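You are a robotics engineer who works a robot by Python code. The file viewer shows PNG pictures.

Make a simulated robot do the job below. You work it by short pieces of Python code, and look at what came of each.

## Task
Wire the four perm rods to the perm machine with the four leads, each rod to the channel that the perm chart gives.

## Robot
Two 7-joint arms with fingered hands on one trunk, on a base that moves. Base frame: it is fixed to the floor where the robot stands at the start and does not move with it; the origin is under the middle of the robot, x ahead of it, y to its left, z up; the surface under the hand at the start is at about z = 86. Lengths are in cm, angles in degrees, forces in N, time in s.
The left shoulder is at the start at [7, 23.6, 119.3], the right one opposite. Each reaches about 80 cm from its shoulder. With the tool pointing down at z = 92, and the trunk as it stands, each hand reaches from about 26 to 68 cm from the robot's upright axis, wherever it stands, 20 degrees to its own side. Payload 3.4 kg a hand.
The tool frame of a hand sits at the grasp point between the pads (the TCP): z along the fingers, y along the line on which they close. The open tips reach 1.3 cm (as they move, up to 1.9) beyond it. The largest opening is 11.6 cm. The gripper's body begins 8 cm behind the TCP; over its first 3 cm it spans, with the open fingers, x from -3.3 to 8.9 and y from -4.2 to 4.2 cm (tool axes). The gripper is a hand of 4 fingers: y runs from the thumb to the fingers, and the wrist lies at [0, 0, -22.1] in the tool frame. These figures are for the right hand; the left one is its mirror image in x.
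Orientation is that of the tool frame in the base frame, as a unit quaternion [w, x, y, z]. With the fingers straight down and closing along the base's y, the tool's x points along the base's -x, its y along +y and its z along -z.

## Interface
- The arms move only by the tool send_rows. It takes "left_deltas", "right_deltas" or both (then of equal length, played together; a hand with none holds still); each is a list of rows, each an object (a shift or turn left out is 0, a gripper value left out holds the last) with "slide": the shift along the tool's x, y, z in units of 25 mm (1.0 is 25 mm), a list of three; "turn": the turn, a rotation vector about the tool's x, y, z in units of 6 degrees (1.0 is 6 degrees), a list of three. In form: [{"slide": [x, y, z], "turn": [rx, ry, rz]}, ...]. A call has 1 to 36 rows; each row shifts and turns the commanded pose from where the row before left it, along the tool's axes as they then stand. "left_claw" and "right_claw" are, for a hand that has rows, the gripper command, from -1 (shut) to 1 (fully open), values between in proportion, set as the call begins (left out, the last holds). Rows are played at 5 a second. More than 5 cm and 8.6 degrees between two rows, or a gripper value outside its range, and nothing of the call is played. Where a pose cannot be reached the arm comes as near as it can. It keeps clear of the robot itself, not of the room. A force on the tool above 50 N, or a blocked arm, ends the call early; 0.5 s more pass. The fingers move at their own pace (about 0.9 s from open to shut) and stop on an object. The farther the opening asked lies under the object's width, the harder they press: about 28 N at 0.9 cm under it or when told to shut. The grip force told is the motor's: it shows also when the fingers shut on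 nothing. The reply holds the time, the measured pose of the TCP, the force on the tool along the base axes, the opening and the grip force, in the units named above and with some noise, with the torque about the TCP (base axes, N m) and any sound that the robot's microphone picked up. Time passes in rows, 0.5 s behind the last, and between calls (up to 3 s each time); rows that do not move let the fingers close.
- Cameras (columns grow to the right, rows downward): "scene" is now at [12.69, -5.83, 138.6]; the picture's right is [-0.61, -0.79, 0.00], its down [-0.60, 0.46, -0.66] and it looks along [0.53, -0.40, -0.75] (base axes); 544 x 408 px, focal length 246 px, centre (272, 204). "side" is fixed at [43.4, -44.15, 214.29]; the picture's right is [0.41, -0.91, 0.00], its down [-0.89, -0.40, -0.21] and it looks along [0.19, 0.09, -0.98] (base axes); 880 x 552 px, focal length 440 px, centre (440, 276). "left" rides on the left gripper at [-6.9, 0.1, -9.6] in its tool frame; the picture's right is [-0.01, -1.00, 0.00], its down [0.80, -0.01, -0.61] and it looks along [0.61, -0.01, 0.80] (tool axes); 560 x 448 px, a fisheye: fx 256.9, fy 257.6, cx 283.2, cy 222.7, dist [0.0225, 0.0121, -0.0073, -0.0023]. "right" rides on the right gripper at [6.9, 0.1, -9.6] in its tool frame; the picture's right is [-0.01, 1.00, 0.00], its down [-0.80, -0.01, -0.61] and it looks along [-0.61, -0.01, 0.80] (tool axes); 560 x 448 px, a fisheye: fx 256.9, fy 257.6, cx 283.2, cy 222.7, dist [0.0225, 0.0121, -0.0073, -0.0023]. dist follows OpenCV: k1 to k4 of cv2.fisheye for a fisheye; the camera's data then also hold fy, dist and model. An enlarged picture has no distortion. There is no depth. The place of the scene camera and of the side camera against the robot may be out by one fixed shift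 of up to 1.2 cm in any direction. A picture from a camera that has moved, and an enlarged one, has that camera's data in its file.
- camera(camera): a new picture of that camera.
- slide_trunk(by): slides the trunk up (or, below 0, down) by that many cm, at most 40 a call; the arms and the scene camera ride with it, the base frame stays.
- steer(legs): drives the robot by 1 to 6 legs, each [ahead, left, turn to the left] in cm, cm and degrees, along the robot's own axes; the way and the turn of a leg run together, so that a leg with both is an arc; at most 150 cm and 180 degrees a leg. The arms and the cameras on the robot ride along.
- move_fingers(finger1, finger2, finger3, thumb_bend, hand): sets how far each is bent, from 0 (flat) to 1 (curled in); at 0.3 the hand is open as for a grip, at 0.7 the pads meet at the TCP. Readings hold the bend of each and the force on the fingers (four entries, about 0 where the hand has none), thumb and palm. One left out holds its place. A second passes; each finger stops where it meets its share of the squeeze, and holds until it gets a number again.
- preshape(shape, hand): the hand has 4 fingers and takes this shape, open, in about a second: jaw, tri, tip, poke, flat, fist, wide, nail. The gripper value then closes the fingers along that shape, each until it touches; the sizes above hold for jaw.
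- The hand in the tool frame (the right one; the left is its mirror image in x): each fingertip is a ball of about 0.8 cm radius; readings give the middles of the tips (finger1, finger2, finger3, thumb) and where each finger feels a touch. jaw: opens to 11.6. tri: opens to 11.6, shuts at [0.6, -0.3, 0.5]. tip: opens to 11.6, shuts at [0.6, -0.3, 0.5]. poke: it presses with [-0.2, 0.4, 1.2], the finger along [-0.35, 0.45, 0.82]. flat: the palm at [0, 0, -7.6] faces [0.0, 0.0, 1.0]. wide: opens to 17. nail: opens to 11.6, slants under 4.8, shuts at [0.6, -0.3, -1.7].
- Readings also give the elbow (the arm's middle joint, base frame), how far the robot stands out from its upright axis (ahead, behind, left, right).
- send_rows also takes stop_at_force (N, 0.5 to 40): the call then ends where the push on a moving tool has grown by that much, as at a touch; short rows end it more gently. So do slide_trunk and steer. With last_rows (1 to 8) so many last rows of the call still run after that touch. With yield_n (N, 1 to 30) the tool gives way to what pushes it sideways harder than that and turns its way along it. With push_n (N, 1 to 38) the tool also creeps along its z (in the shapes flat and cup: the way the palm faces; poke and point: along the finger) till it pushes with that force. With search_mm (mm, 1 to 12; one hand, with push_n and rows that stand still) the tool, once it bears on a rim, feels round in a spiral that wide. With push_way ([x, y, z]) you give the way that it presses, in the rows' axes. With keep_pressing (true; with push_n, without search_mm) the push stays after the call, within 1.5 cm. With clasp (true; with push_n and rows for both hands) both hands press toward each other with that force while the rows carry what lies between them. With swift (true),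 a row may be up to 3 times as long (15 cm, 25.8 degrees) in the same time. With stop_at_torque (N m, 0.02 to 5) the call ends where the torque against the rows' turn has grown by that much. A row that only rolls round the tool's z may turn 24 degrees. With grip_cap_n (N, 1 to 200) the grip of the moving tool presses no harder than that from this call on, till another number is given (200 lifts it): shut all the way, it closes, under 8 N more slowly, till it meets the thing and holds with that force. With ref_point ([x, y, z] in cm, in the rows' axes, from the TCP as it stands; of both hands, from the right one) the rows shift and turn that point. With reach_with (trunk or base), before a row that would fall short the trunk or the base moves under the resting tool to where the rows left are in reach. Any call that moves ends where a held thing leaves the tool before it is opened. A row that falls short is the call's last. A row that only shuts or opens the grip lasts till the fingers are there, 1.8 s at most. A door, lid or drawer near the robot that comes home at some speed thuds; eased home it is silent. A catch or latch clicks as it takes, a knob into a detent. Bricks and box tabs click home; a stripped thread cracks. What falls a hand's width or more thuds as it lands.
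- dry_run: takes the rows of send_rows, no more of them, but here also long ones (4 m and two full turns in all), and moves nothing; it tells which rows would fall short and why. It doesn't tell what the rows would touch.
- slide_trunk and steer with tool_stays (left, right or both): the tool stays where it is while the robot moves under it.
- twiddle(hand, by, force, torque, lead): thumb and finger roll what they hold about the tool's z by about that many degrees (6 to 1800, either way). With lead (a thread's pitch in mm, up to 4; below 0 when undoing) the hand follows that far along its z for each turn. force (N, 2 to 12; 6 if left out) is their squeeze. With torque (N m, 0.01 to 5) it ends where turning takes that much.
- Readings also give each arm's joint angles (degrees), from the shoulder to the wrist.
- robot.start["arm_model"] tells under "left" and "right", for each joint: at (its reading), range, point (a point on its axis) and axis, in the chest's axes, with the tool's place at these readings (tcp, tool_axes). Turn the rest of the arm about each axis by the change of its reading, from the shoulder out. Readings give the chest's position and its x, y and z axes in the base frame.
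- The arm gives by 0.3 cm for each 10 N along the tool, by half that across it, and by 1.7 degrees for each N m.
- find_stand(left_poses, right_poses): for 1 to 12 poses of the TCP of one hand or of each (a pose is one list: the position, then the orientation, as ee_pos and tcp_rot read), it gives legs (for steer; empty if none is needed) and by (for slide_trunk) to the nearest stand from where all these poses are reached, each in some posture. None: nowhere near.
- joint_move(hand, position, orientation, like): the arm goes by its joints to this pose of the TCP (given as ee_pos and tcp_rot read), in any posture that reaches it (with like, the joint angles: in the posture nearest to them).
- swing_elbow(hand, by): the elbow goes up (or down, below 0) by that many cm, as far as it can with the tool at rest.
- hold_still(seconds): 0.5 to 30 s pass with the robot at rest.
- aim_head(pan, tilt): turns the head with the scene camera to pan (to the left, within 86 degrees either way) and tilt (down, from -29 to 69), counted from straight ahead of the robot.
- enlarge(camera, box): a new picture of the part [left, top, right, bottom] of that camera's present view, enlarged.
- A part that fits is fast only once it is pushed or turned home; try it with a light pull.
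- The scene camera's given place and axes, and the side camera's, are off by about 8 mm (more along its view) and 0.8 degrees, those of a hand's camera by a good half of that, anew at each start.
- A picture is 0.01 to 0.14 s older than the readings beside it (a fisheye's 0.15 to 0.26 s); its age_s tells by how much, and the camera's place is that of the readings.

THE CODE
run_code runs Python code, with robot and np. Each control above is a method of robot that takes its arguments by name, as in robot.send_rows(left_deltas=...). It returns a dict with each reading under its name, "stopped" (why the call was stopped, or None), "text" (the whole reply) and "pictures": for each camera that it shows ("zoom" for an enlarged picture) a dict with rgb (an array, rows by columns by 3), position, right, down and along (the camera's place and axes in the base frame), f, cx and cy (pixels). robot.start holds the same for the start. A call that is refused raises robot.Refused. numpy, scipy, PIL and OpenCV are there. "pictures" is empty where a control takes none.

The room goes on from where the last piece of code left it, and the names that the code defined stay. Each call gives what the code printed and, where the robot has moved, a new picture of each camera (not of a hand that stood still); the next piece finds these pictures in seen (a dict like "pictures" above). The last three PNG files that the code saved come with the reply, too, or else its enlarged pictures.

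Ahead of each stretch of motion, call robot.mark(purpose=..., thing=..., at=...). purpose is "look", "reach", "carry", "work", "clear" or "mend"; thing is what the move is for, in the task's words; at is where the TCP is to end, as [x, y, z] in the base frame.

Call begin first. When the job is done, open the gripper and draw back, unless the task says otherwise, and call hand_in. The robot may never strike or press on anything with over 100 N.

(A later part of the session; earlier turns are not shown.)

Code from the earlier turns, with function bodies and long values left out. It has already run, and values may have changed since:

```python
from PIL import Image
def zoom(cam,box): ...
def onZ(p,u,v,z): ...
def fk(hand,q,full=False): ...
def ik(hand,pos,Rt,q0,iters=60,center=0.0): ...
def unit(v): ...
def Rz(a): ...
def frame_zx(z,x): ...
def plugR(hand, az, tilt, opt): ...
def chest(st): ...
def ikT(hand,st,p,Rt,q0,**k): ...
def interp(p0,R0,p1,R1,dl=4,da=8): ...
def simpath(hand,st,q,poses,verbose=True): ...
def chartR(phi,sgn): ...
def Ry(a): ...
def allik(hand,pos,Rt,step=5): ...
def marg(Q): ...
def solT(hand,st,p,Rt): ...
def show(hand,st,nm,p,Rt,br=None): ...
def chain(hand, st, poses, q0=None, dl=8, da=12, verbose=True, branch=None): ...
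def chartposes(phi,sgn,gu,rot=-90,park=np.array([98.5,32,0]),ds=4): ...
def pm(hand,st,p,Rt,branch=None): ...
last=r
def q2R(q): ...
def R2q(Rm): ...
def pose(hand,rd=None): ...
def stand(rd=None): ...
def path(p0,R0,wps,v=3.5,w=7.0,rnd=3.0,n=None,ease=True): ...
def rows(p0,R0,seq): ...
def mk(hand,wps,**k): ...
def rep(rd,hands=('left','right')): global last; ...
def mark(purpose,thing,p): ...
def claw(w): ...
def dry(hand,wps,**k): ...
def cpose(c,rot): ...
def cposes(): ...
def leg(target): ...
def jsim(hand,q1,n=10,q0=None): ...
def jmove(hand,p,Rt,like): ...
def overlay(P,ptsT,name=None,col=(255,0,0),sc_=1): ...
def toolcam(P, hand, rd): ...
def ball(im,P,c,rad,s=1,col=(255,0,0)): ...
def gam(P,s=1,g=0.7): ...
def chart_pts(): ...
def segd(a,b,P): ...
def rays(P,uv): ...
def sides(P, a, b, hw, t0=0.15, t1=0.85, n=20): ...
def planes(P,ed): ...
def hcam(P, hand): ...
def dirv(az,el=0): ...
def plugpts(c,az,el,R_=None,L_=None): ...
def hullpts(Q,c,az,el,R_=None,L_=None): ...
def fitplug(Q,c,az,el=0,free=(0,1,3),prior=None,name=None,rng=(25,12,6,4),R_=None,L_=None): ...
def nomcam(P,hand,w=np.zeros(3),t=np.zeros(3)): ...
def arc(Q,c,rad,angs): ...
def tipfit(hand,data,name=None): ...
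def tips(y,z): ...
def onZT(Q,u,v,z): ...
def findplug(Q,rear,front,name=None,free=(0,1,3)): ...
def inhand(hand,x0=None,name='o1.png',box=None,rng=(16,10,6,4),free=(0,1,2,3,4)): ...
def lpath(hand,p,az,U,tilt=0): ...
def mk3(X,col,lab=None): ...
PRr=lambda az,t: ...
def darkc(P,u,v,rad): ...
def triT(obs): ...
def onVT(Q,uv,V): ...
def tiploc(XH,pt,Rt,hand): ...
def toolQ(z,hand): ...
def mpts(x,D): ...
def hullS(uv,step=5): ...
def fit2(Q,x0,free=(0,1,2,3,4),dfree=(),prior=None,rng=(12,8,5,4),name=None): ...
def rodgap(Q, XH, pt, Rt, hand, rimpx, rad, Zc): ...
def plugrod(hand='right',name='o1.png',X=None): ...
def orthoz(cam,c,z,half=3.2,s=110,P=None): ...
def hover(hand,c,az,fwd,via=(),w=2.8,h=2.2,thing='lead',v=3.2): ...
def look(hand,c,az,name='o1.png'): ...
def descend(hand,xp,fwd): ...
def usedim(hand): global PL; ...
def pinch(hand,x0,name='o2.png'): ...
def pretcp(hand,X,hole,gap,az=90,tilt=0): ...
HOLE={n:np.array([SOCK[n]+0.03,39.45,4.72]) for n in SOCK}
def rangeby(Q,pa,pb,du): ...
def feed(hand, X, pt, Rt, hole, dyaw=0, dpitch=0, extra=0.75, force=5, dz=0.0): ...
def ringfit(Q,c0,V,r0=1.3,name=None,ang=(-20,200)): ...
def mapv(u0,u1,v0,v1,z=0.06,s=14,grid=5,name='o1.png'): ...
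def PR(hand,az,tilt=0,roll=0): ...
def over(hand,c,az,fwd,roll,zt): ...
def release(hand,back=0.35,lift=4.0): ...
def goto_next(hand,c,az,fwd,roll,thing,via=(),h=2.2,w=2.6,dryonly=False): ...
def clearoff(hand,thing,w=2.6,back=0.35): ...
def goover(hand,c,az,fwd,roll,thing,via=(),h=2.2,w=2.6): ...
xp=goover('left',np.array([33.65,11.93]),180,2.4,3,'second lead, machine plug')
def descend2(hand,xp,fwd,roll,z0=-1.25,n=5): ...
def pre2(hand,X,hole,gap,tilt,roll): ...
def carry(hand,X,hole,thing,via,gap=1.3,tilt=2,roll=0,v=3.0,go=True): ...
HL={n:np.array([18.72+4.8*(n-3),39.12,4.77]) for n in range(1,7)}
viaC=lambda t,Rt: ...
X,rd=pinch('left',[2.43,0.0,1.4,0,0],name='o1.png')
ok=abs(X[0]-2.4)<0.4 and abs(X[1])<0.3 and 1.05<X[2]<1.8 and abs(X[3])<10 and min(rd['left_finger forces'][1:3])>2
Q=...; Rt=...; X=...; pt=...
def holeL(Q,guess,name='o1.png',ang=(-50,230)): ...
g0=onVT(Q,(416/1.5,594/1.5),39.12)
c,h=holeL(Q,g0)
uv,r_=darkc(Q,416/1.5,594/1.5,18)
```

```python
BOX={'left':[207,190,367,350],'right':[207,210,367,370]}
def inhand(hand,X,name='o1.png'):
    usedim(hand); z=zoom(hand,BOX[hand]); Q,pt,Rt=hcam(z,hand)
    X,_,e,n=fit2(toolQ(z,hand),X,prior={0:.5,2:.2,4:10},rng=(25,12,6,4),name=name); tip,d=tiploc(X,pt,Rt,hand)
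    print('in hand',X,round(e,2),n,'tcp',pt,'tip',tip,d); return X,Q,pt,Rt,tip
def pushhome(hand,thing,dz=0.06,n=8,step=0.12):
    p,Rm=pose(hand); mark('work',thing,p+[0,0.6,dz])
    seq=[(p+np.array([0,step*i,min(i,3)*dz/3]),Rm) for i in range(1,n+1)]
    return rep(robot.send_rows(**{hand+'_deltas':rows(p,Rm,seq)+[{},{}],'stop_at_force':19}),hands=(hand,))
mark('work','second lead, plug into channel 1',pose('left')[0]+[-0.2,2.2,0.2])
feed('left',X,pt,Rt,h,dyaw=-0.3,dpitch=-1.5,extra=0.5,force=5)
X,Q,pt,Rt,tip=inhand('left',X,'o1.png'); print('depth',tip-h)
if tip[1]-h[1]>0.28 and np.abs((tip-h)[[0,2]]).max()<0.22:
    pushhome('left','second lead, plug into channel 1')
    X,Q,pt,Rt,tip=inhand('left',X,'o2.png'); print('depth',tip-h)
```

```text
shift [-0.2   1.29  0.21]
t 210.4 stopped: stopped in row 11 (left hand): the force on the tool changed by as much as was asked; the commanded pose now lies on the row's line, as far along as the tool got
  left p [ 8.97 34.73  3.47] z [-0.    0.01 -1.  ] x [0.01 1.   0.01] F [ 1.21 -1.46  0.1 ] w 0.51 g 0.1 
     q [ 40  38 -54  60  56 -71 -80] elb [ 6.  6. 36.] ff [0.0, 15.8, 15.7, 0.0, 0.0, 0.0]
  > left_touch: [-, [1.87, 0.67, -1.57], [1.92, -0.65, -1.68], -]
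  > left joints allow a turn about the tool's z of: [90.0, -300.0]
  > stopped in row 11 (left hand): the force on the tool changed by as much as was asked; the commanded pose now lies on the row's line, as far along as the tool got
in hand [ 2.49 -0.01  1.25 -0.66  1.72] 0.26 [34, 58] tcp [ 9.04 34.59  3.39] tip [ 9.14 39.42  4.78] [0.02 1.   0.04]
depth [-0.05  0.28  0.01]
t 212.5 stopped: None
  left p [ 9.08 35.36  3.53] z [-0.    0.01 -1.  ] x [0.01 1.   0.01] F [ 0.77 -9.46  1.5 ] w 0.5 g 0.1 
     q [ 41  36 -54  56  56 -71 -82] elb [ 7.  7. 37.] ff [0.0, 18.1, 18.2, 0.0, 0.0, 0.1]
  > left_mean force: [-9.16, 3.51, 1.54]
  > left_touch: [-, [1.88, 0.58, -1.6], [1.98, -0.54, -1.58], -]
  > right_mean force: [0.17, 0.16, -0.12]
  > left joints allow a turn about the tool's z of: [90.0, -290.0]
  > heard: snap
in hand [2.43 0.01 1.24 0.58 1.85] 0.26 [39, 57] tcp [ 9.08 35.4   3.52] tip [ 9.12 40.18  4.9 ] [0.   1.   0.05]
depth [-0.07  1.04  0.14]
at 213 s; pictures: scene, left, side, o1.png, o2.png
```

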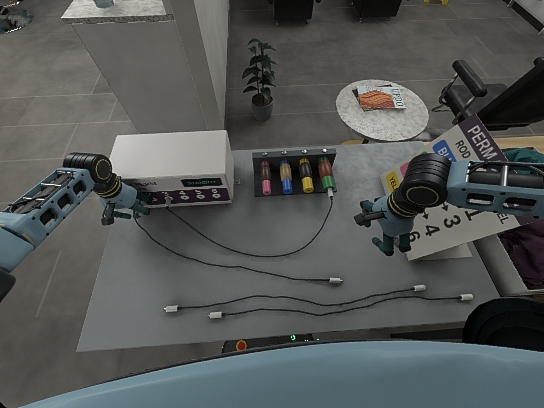

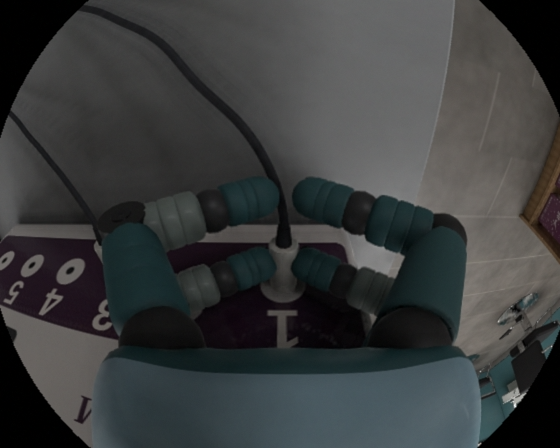

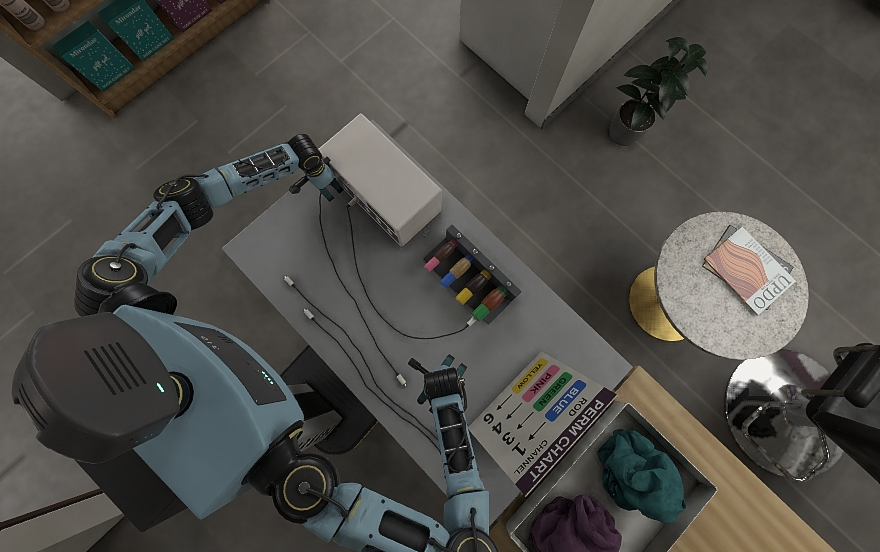

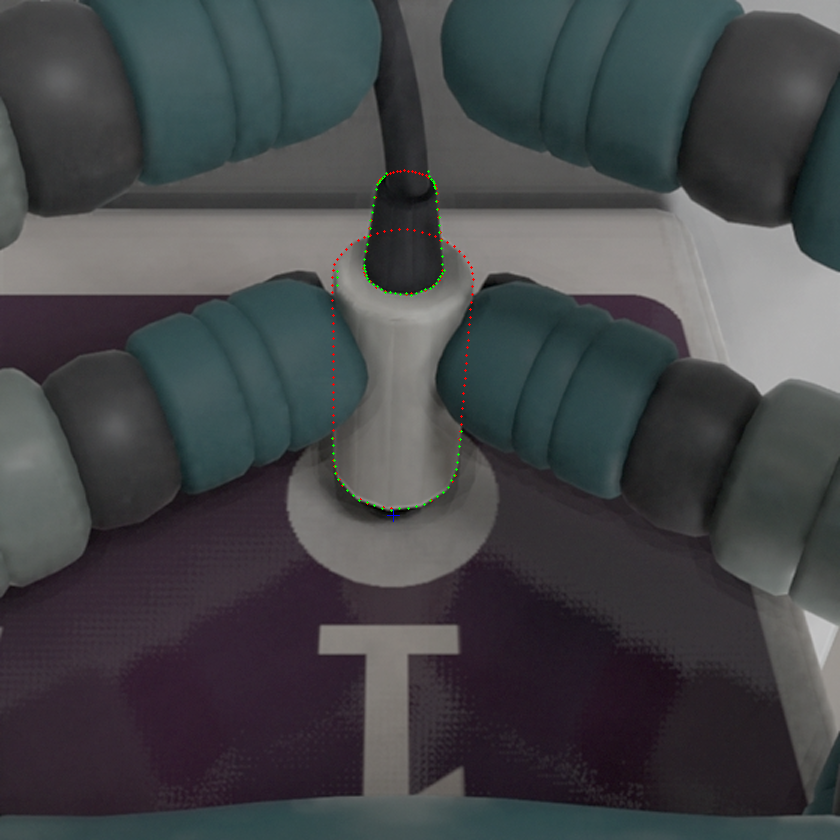

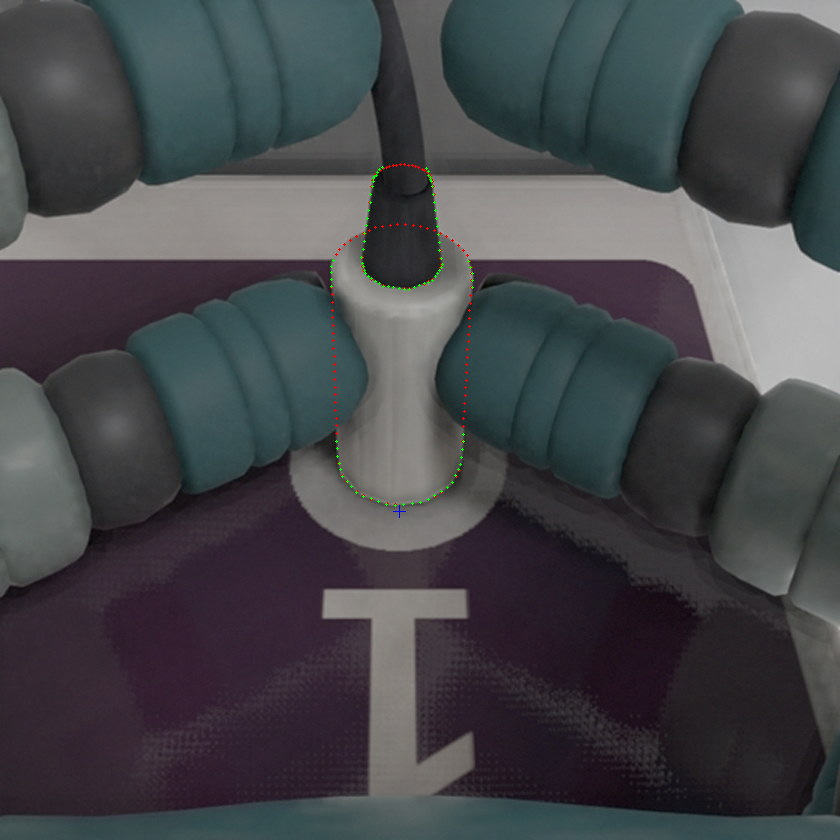

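```python
clearoff('left','second lead, plug in channel 1')
mapv(54,80,2,22,s=32,grid=2,name='o1.png'); mapv(0,110,0,45,s=9,grid=10,name='o2.png')
Image.fromarray(orthoz('side',(9.2,37.3),4.85)).save('o3.png')
print(pose('right'))
```

```text
t 214.3 stopped: None
  > left joints allow a turn about the tool's z of: [100.0, -300.0]
(array([74.1 , 20.25, 14.02]), array([[-0.98, -0.18, -0.  ],
       [-0.18,  0.98, -0.  ],
       [ 0.  , -0.  , -1.  ]]))
at 214 s; pictures: scene, left, side, o1.png, o2.png, o3.png
```

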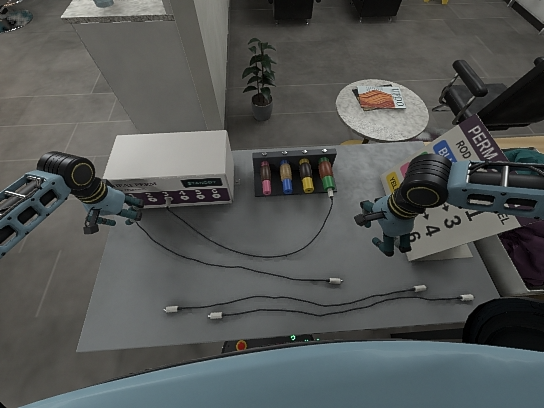

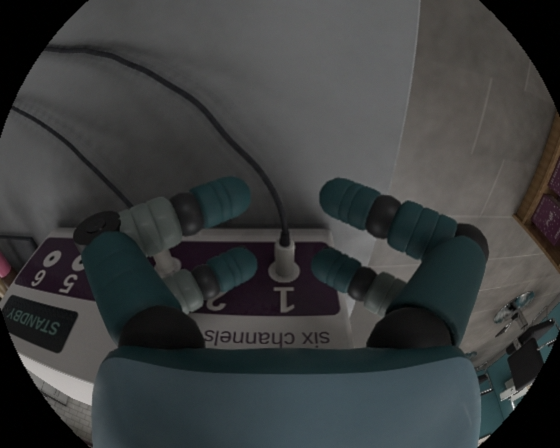

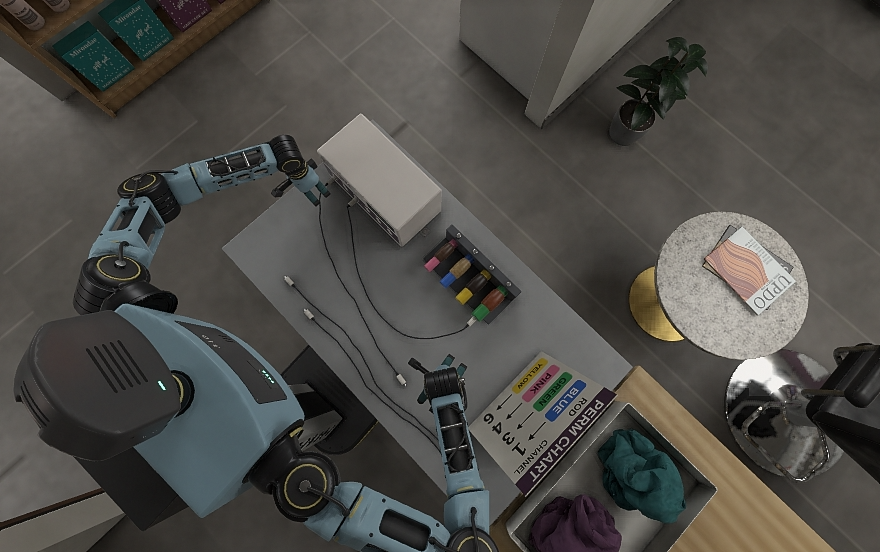

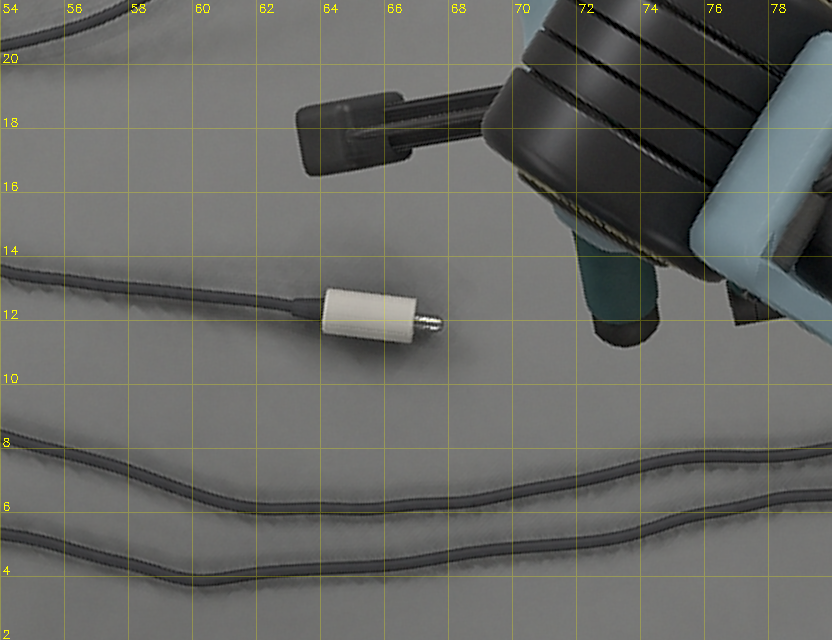

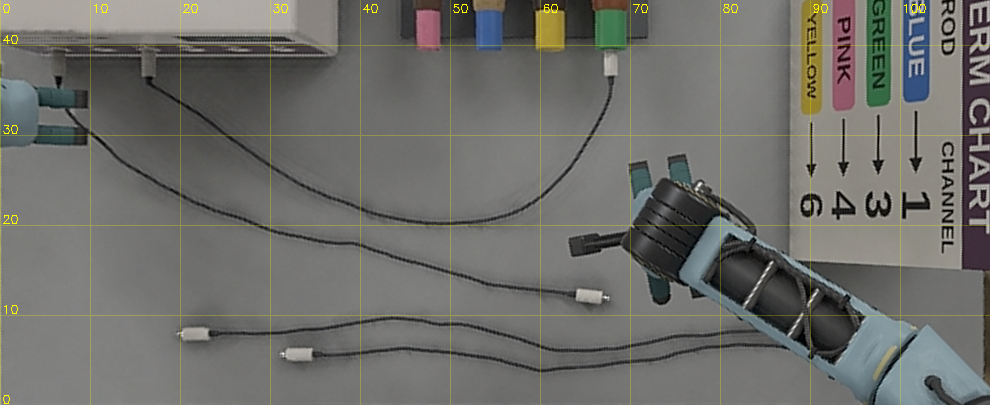

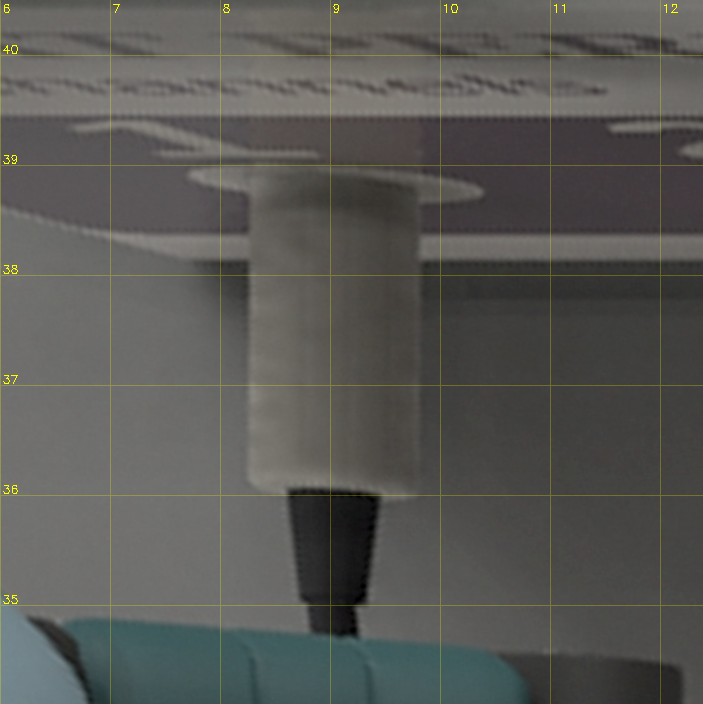

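```python
xp=goover('right',np.array([65.6,12.6]),-6.5,2.3,0,'second lead, rod plug')
print(xp)
```

```text
t 216.4 stopped: None
  right p [63.25 12.92  2.09] z [ 0.  0. -1.] x [-0.99  0.11 -0.  ] F [-0.05  0.41  0.9 ] w 2.63 g 0.0 
     q [  54   52 -114  118   39  -61   97] elb [88. 11. 41.] ff [0.0, 0.0, 0.1, 0.0, 0.1, 0.0]
  > left_mean force: [-0.23, -0.04, 0.0]
  > right_mean force: [0.62, 0.29, -0.77]
  > right joints allow a turn about the tool's z of: [160.0, -290.0]
plug [65.32 12.56  0.06 -6.53  0.  ] 1.02 [60, 52] tcp(pic) [63.16 12.8   2.08]
[65.32 12.56  0.06 -6.53  0.  ]
at 216 s; pictures: scene, right, side, o1.png
```

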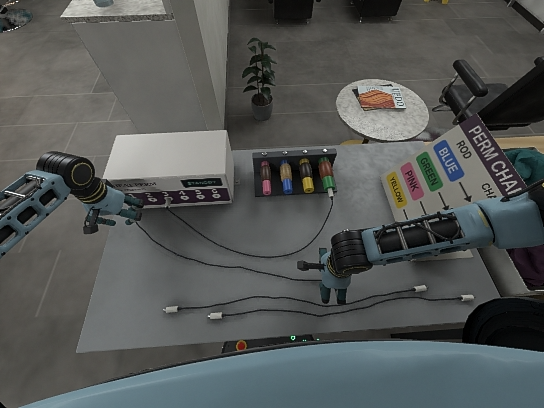

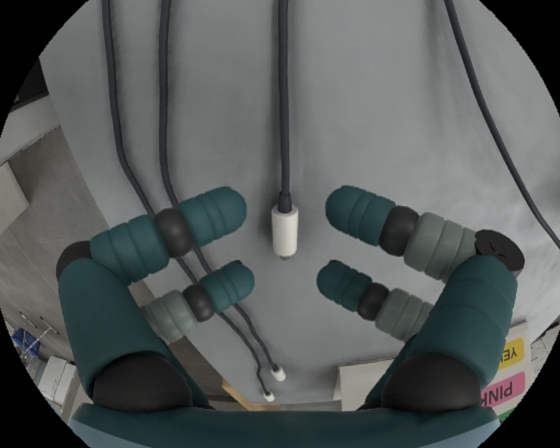

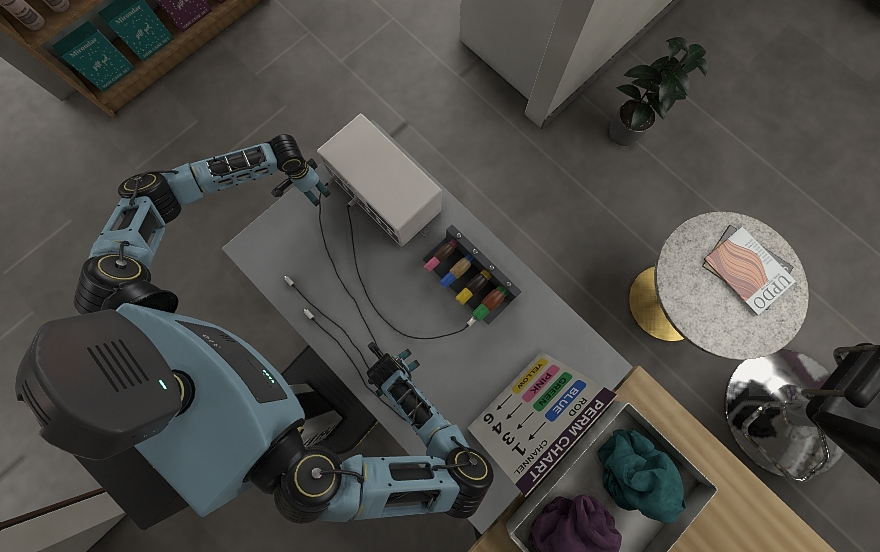

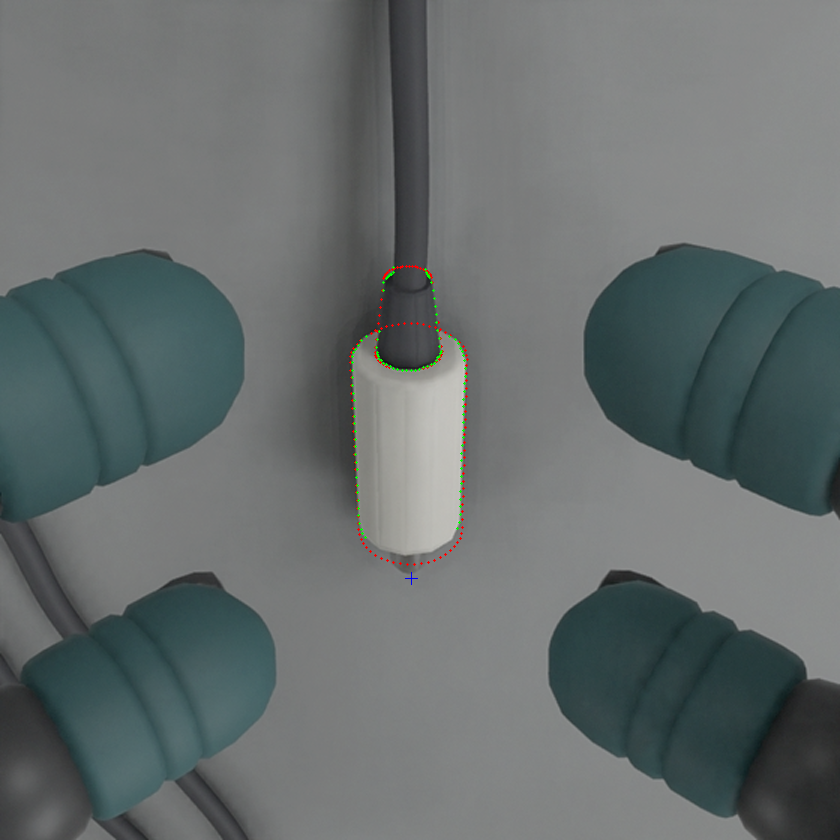

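```python
z=zoom('right',[235,175,335,275]); Q,pt,Rt=hcam(z,'right')
for fr in ((0,1,2,3),(0,1,2,3,4),(0,1,3,4)):
    x,_,e,n=fit2(Q,xp,free=fr,rng=(30,16,8,5),name='o1.png' if len(fr)==5 else None); print(fr,x,round(e,2),n,pt)
```

```text
(0, 1, 2, 3) [65.59 12.53 -0.32 -6.88  0.  ] 0.53 [119, 62] [63.16 12.8   2.08]
(0, 1, 2, 3, 4) [65.54 12.53 -0.3  -6.87 -1.64] 0.31 [118, 62] [63.16 12.8   2.08]
(0, 1, 3, 4) [65.21 12.55  0.06 -6.73 -4.31] 0.88 [106, 56] [63.16 12.8   2.08]
at 216 s; pictures: o1.png
```

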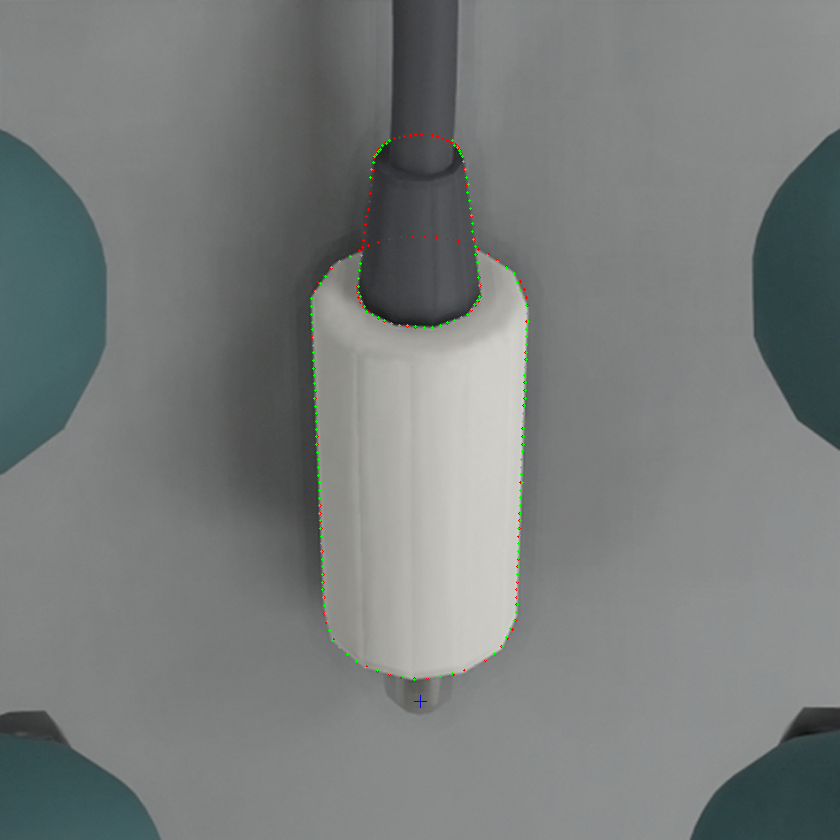

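```python
xp=np.array([65.42,12.54,0.06,-6.8,0])
xt,D=descend2('right',xp,2.3,0)
```

```text
p-pt [0.09 0.11 0.01] [0. 0. 0.]
t 218.3 stopped: None
  > right joints allow a turn about the tool's z of: [160.0, -290.0]
t 219.5 stopped: None
  right p [63.15 12.97 -1.54] z [ 0.   -0.01 -1.  ] x [-0.99  0.12 -0.  ] F [1.01 0.71 1.7 ] w 2.64 g 0.1 
     q [  51   48 -115  110   38  -56   97] elb [87. 11. 40.] ff [1.1, 0.9, 0.7, 0.1, 0.6, 0.1]
  > left_mean force: [0.09, 0.03, 0.15]
  > right_mean force: [-0.28, -0.24, 0.8]
  > right_touch: [[1.93, 1.95, -0.87], [-1.79, 1.85, -0.75], [-1.81, -1.95, -0.78], [1.77, -1.84, -0.77]]
  > right joints allow a turn about the tool's z of: [160.0, -290.0]
at table [2.62 0.03 1.5  0.21 0.  ] {'R': 0.71, 'L': 2.96, 'r0': 0.4, 'r1': 0.27, 'l': 1.01, 'bv': 0.1} 0.27 [86, 43]
at 220 s; pictures: scene, right, side, o2.png
```

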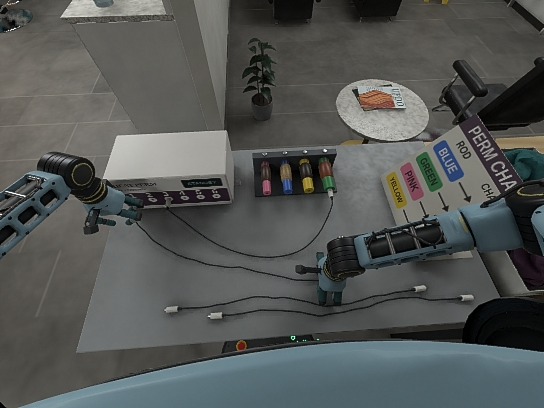

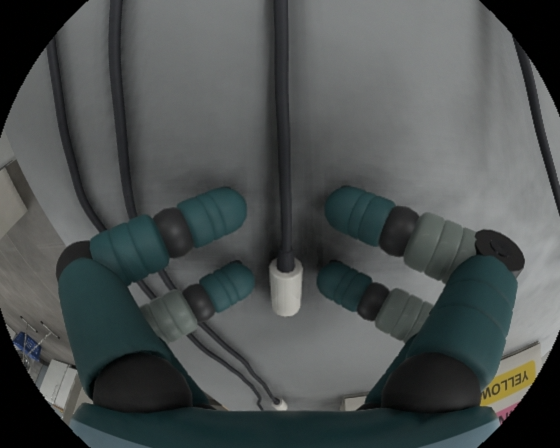

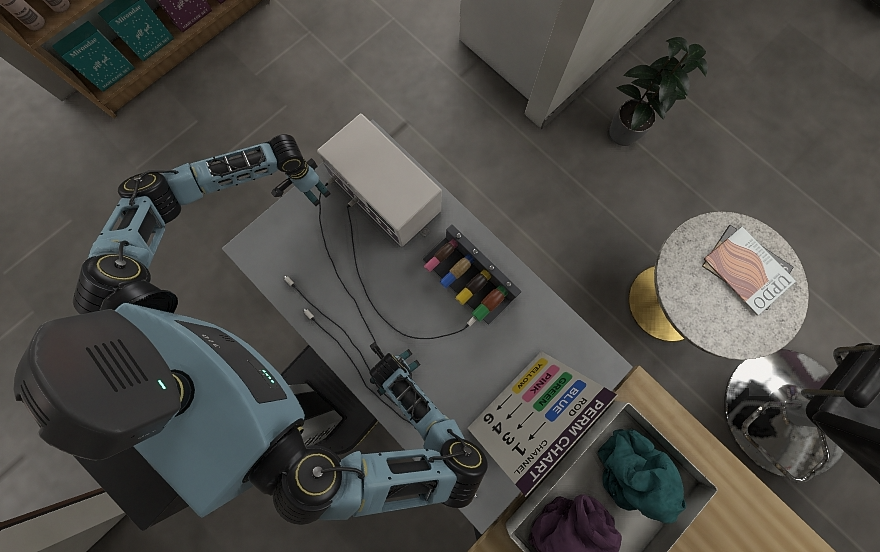

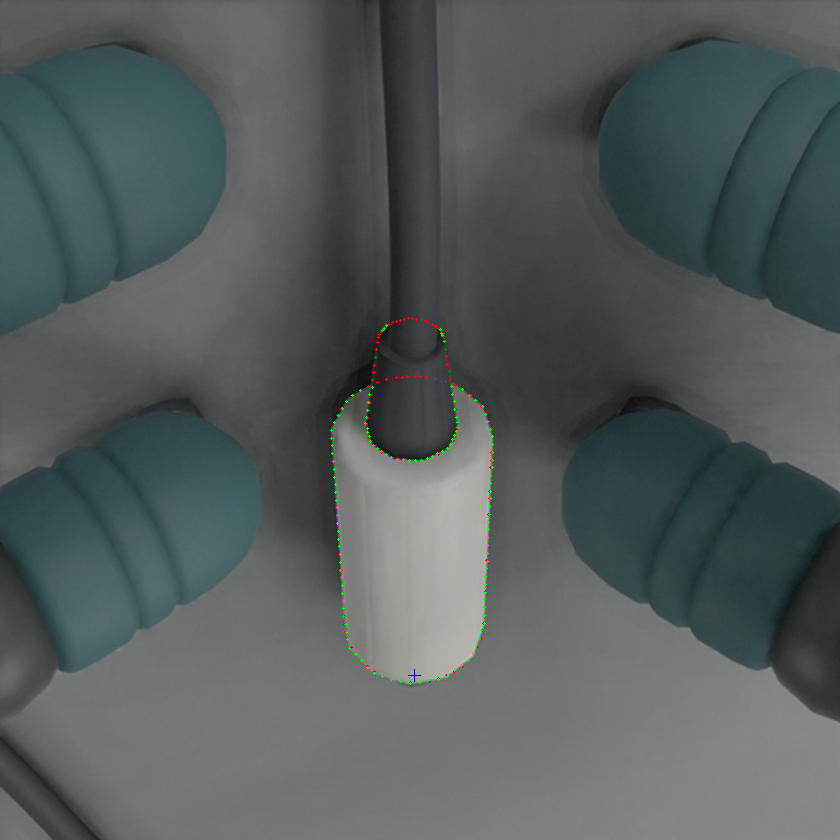

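```python
viaR=lambda t,Rt:[(np.array([57,22,5.2]),PR('right',55)),(t+[0,-6,1.2],Rt)]
carry('right',np.array([2.6,0,1.3,0,0]),HOLE['blue'],'x',viaR,tilt=0,go=False)
X,rd=pinch('right',[2.62,0.0,1.45,0,0],name='o1.png')
ok=abs(X[0]-2.6)<0.4 and abs(X[1])<0.3 and 1.05<X[2]<1.8 and abs(X[3])<10 and min(rd['right_finger forces'][1:3])>2
print(ok)
if ok:
    carry('right',X-[0,0,0.12,0,0],HOLE['blue'],'second lead, plug to the blue rod',viaR,tilt=0)
    X,Q,pt,Rt,tip=inhand('right',X,'o2.png')
```

```text
23 every row is in reach
right fingertips at the last pose, as  [55.18 33.1   3.48]
t 220.7 stopped: stopped in row 3 (right hand): the held thing left the tool; the commanded pose is now the measured one
  right p [63.33 12.82 -1.63] z [ 0.   -0.01 -1.  ] x [-0.99  0.12 -0.  ] F [-0.23 -0.52 -0.8 ] w 1.28 g 5.5 
     q [  51   48 -115  110   38  -56   97] elb [87. 11. 40.] ff [0.0, 1.5, 1.7, 0.0, 0.0, 0.0]
  > left_mean force: [0.2, 0.26, 0.04]
  > right_mean force: [-0.19, -0.18, 0.08]
  > right_touch: [-, [-1.91, 0.65, -1.84], [-1.89, -0.68, -1.82], -]
  > right joints allow a turn about the tool's z of: [160.0, -290.0]
  > stopped in row 3 (right hand): the held thing left the tool; the commanded pose is now the measured one
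in hand [ 2.59  0.04  1.6   0.22 -0.28] 0.29 [65, 36]
False
at 221 s; pictures: scene, right, side, o1.png
```

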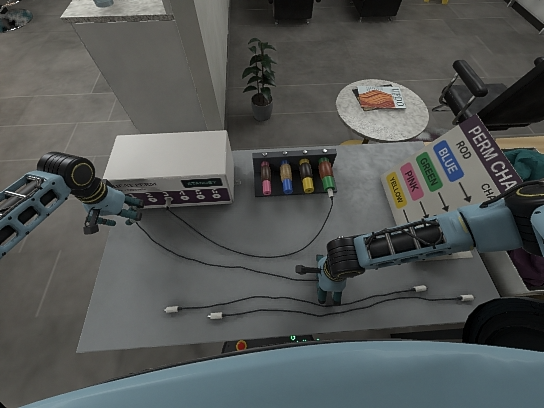

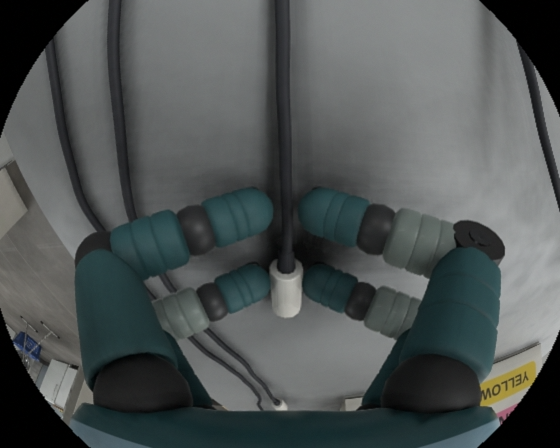

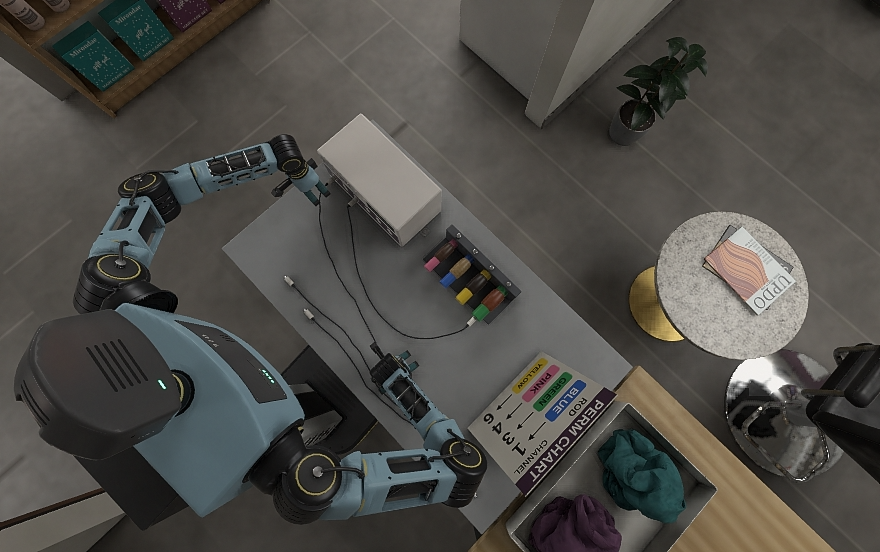

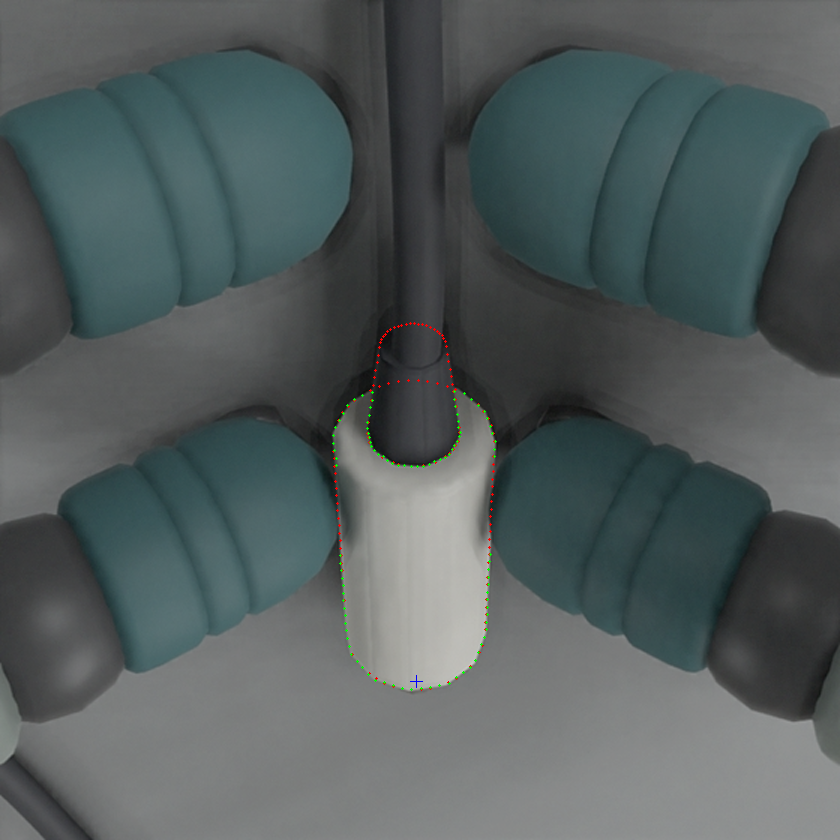

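```python
rd=rep(robot.send_rows(right_deltas=[{}]*2),hands=('right',))
z=zoom('right',BOX['right']); X,_,e,n=fit2(toolQ(z,'right'),X,prior={0:.5,2:.15,4:8},rng=(16,10,6,4),name='o1.png'); print(X,e,n)
ok=abs(X[0]-2.6)<0.4 and abs(X[1])<0.3 and 1.15<X[2]<1.8 and abs(X[3])<10 and min(rd['right_finger forces'][1:3])>3
print(ok)
if ok:
    Xc=X.copy(); Xc[2]=max(1.28,X[2]-0.12)
    carry('right',Xc,HOLE['blue'],'second lead, plug to the blue rod',viaR,tilt=0)
    X,Q,pt,Rt,tip=inhand('right',X,'o2.png')
```

```text
t 221.6 stopped: None
  right p [63.36 12.82 -1.61] z [ 0.   -0.01 -1.  ] x [-0.99  0.12 -0.  ] F [-0.11  0.28  0.  ] w 1.07 g 5.6 
     q [  51   48 -115  110   38  -56   97] elb [87. 11. 40.] ff [0.0, 3.9, 3.7, 0.0, 0.0, 0.1]
  > left_mean force: [-0.69, -0.06, -0.2]
  > right_mean force: [0.29, 0.01, 0.7]
  > right_touch: [-, [-1.94, 0.73, -1.74], [-1.93, -0.67, -1.74], -]
  > right joints allow a turn about the tool's z of: [160.0, -290.0]
[ 2.58  0.04  1.6   0.17 -0.22] 0.27674752820635506 [51, 34]
True
23 every row is in reach
right fingertips at the last pose, as  [55.22 33.12  3.31]
t 227.2 stopped: None
  right p [55.38 33.12  3.3 ] z [ 0.  0. -1.] x [-0. -1. -0.] F [-0.39  0.17 -0.1 ] w 1.06 g 6.3 
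     q [  71   23 -115   75   79  -55  -26] elb [76. 20. 43.] ff [0.0, 3.5, 3.5, 0.0, 0.0, 0.1]
  > left_mean force: [-0.14, 0.07, 0.09]
  > right_mean force: [-0.05, 0.15, -0.09]
  > right_touch: [-, [-1.93, 0.75, -1.67], [-1.94, -0.72, -1.78], -]
  > right joints allow a turn about the tool's z of: [200.0, -140.0]
in hand [ 2.55  0.03  1.6  -0.5   1.52] 0.35 [28, 60] tcp [55.25 33.08  3.41] tip [55.25 38.02  5.07] [0.01 1.   0.03]
at 227 s; pictures: scene, right, side, o1.png, o2.png
```

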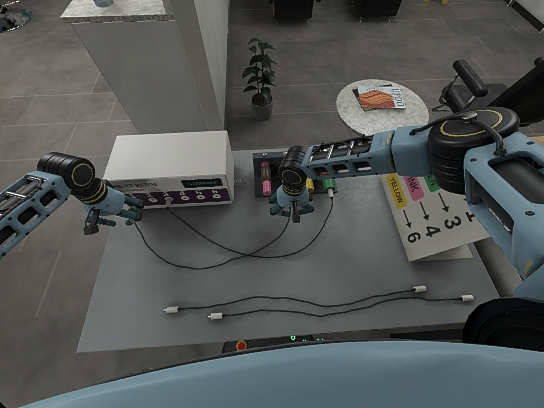

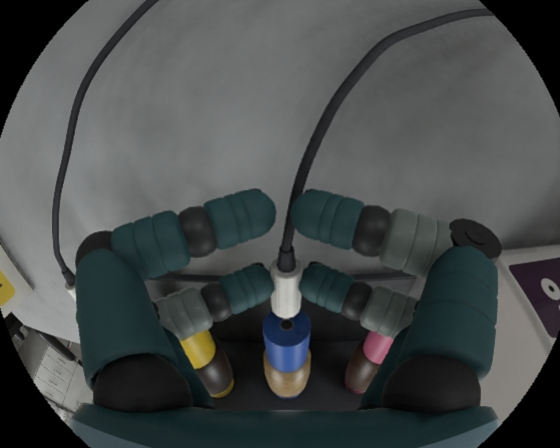

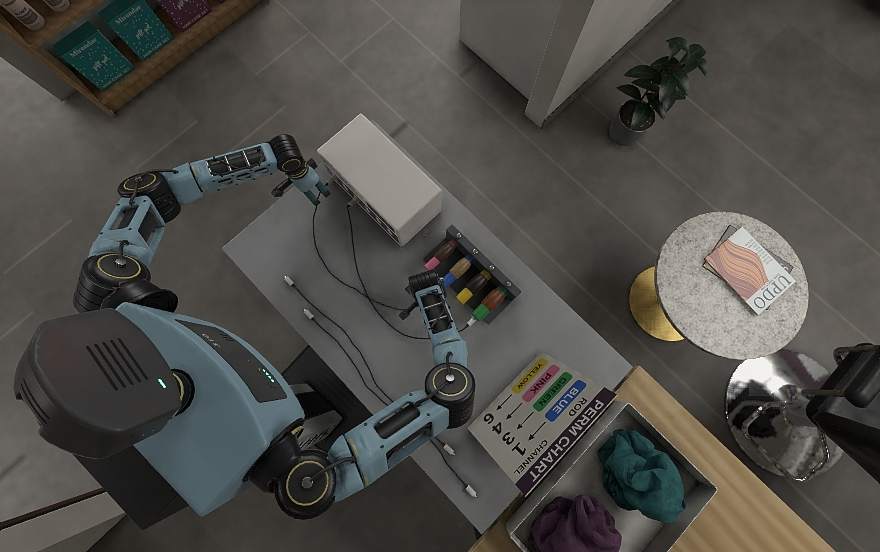

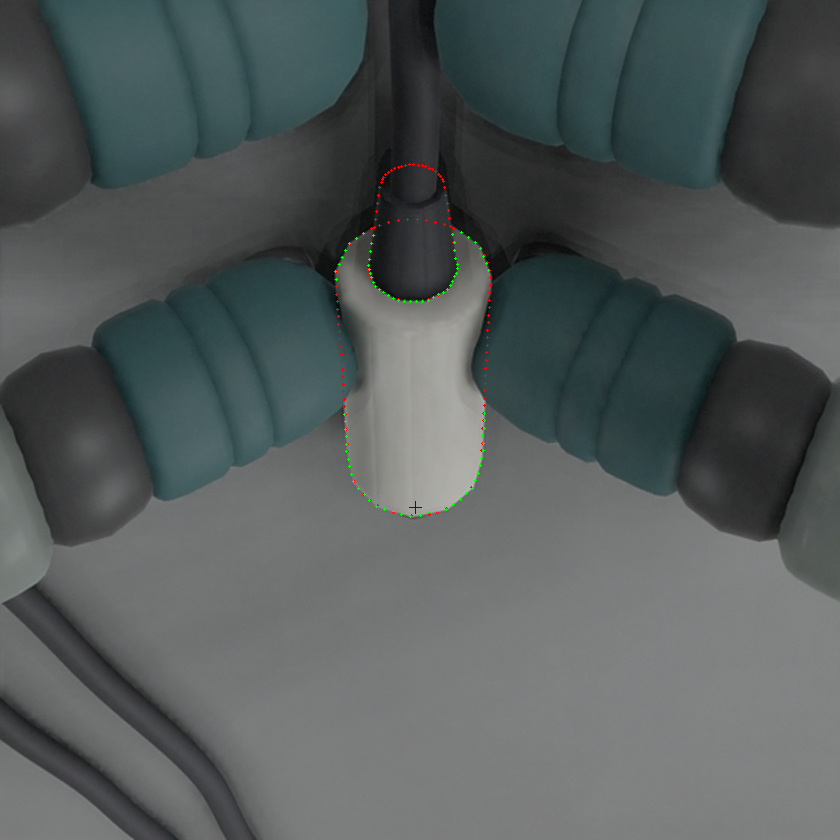

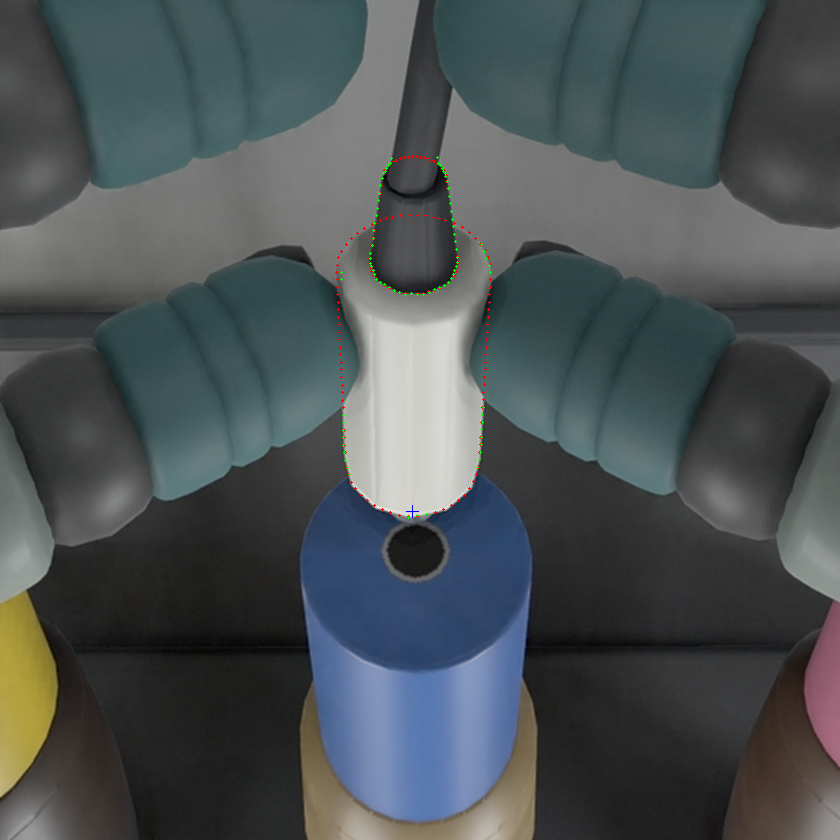

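```python
uv,r_=darkc(Q,415.5/1.5,551/1.5,20); print(uv*1.5,r_)
for V in (39.2,39.4,39.6):
    h=onVT(Q,uv,V); a=onVT(Q,(301.5/1.5,560/1.5),V); b=onVT(Q,(532/1.5,560/1.5),V); c=onVT(Q,(415/1.5,668/1.5),V); print(V,h,'dia',b[0]-a[0],'top r',c[2]-h[2])
Image.fromarray(orthoz('side',(50,39),4.85,half=4.2,s=100)).save('o1.png')
Image.fromarray(orthoz('side',(68,38),4.85,half=4.2,s=100)).save('o2.png')
```

```text
[415.16 549.9 ] 18.274091998562554
39.2 [55.21 39.2   4.84] dia -2.6947567693000494 top r 1.3653610486407475
39.4 [55.21 39.4   4.73] dia -2.7364625424154596 top r 1.3864922463666245
39.6 [55.21 39.6   4.61] dia -2.77816831553087 top r 1.4076234440925015
at 227 s; pictures: o1.png, o2.png
```

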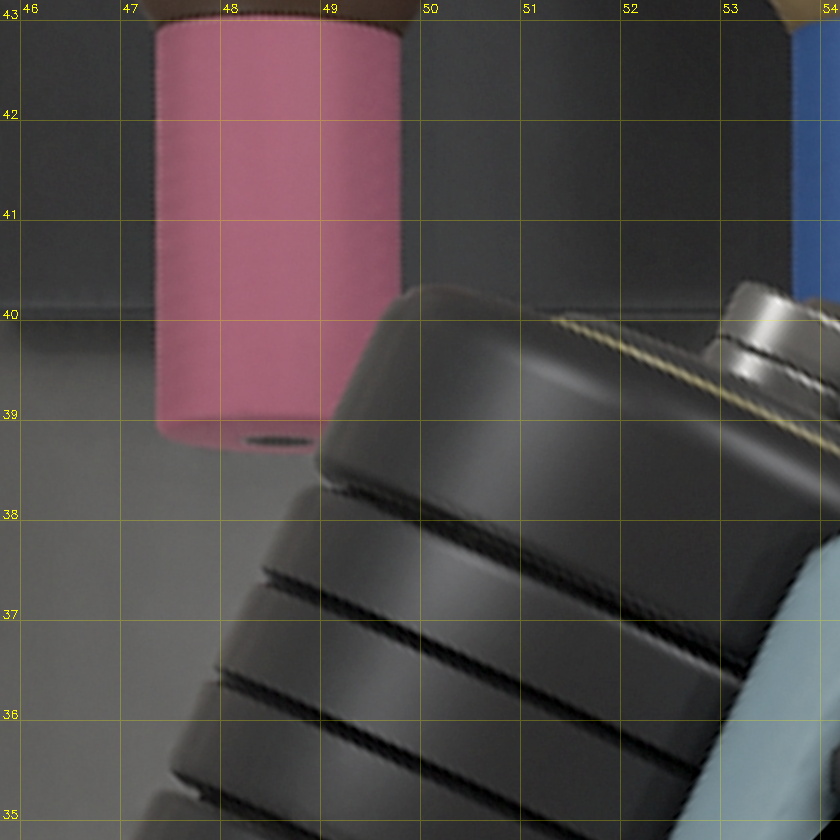

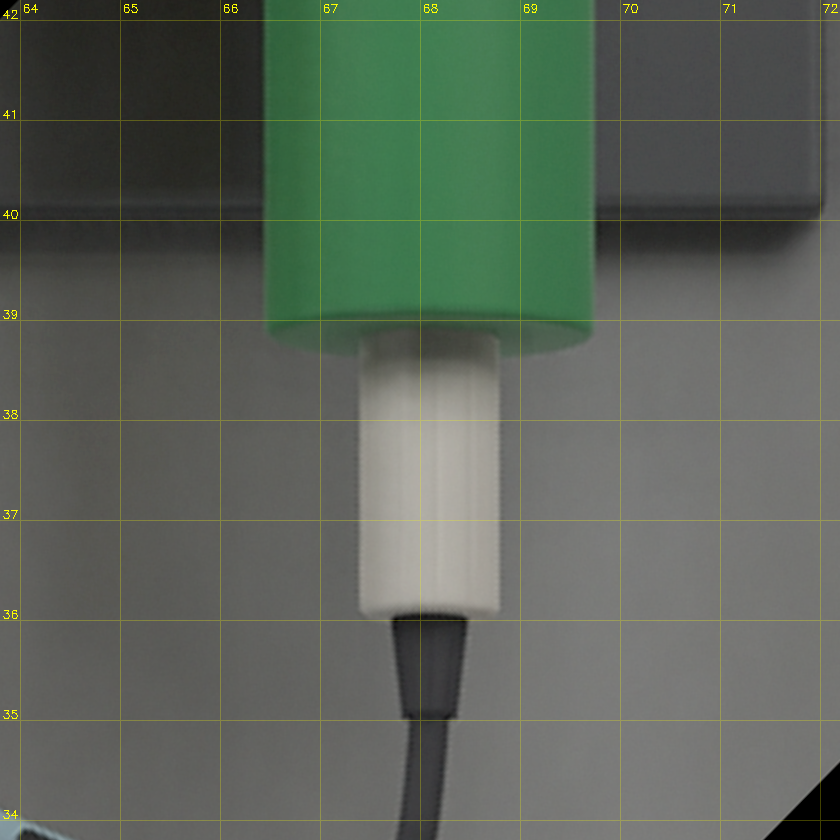

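```python
h=onVT(Q,uv,39.35)
mark('work','second lead, plug into the blue rod',pose('right')[0]+[0,2.2,-0.3])
feed('right',X,pt,Rt,h,dyaw=0.3,dpitch=-0.8,extra=0.45,force=4)
X,Q,pt,Rt,tip=inhand('right',X,'o1.png'); print('depth',tip-h)
```

```text
shift [-0.04  1.33 -0.31]
t 229.9 stopped: None
  right p [55.17 35.17  3.31] z [ 0.   -0.01 -1.  ] x [-0.   -1.    0.01] F [-0.67  0.06 -0.8 ] w 0.75 g 5.3 
     q [  70   20 -114   68   83  -55  -32] elb [75. 20. 43.] ff [0.0, 1.8, 1.7, 0.0, 0.0, 0.1]
  > right_touch: [-, [-2.32, 0.69, -1.08], [-2.37, -0.73, -1.03], -]
  > right joints allow a turn about the tool's z of: [210.0, -140.0]
in hand [-0.26  0.14  3.96  4.12 -7.9 ] 0.34 [8, 18] tcp [55.14 35.14  3.21] tip [54.82 37.27  6.82] [-0.07  0.99 -0.14]
depth [-0.39 -2.08  2.06]
at 230 s; pictures: scene, right, side, o1.png
```

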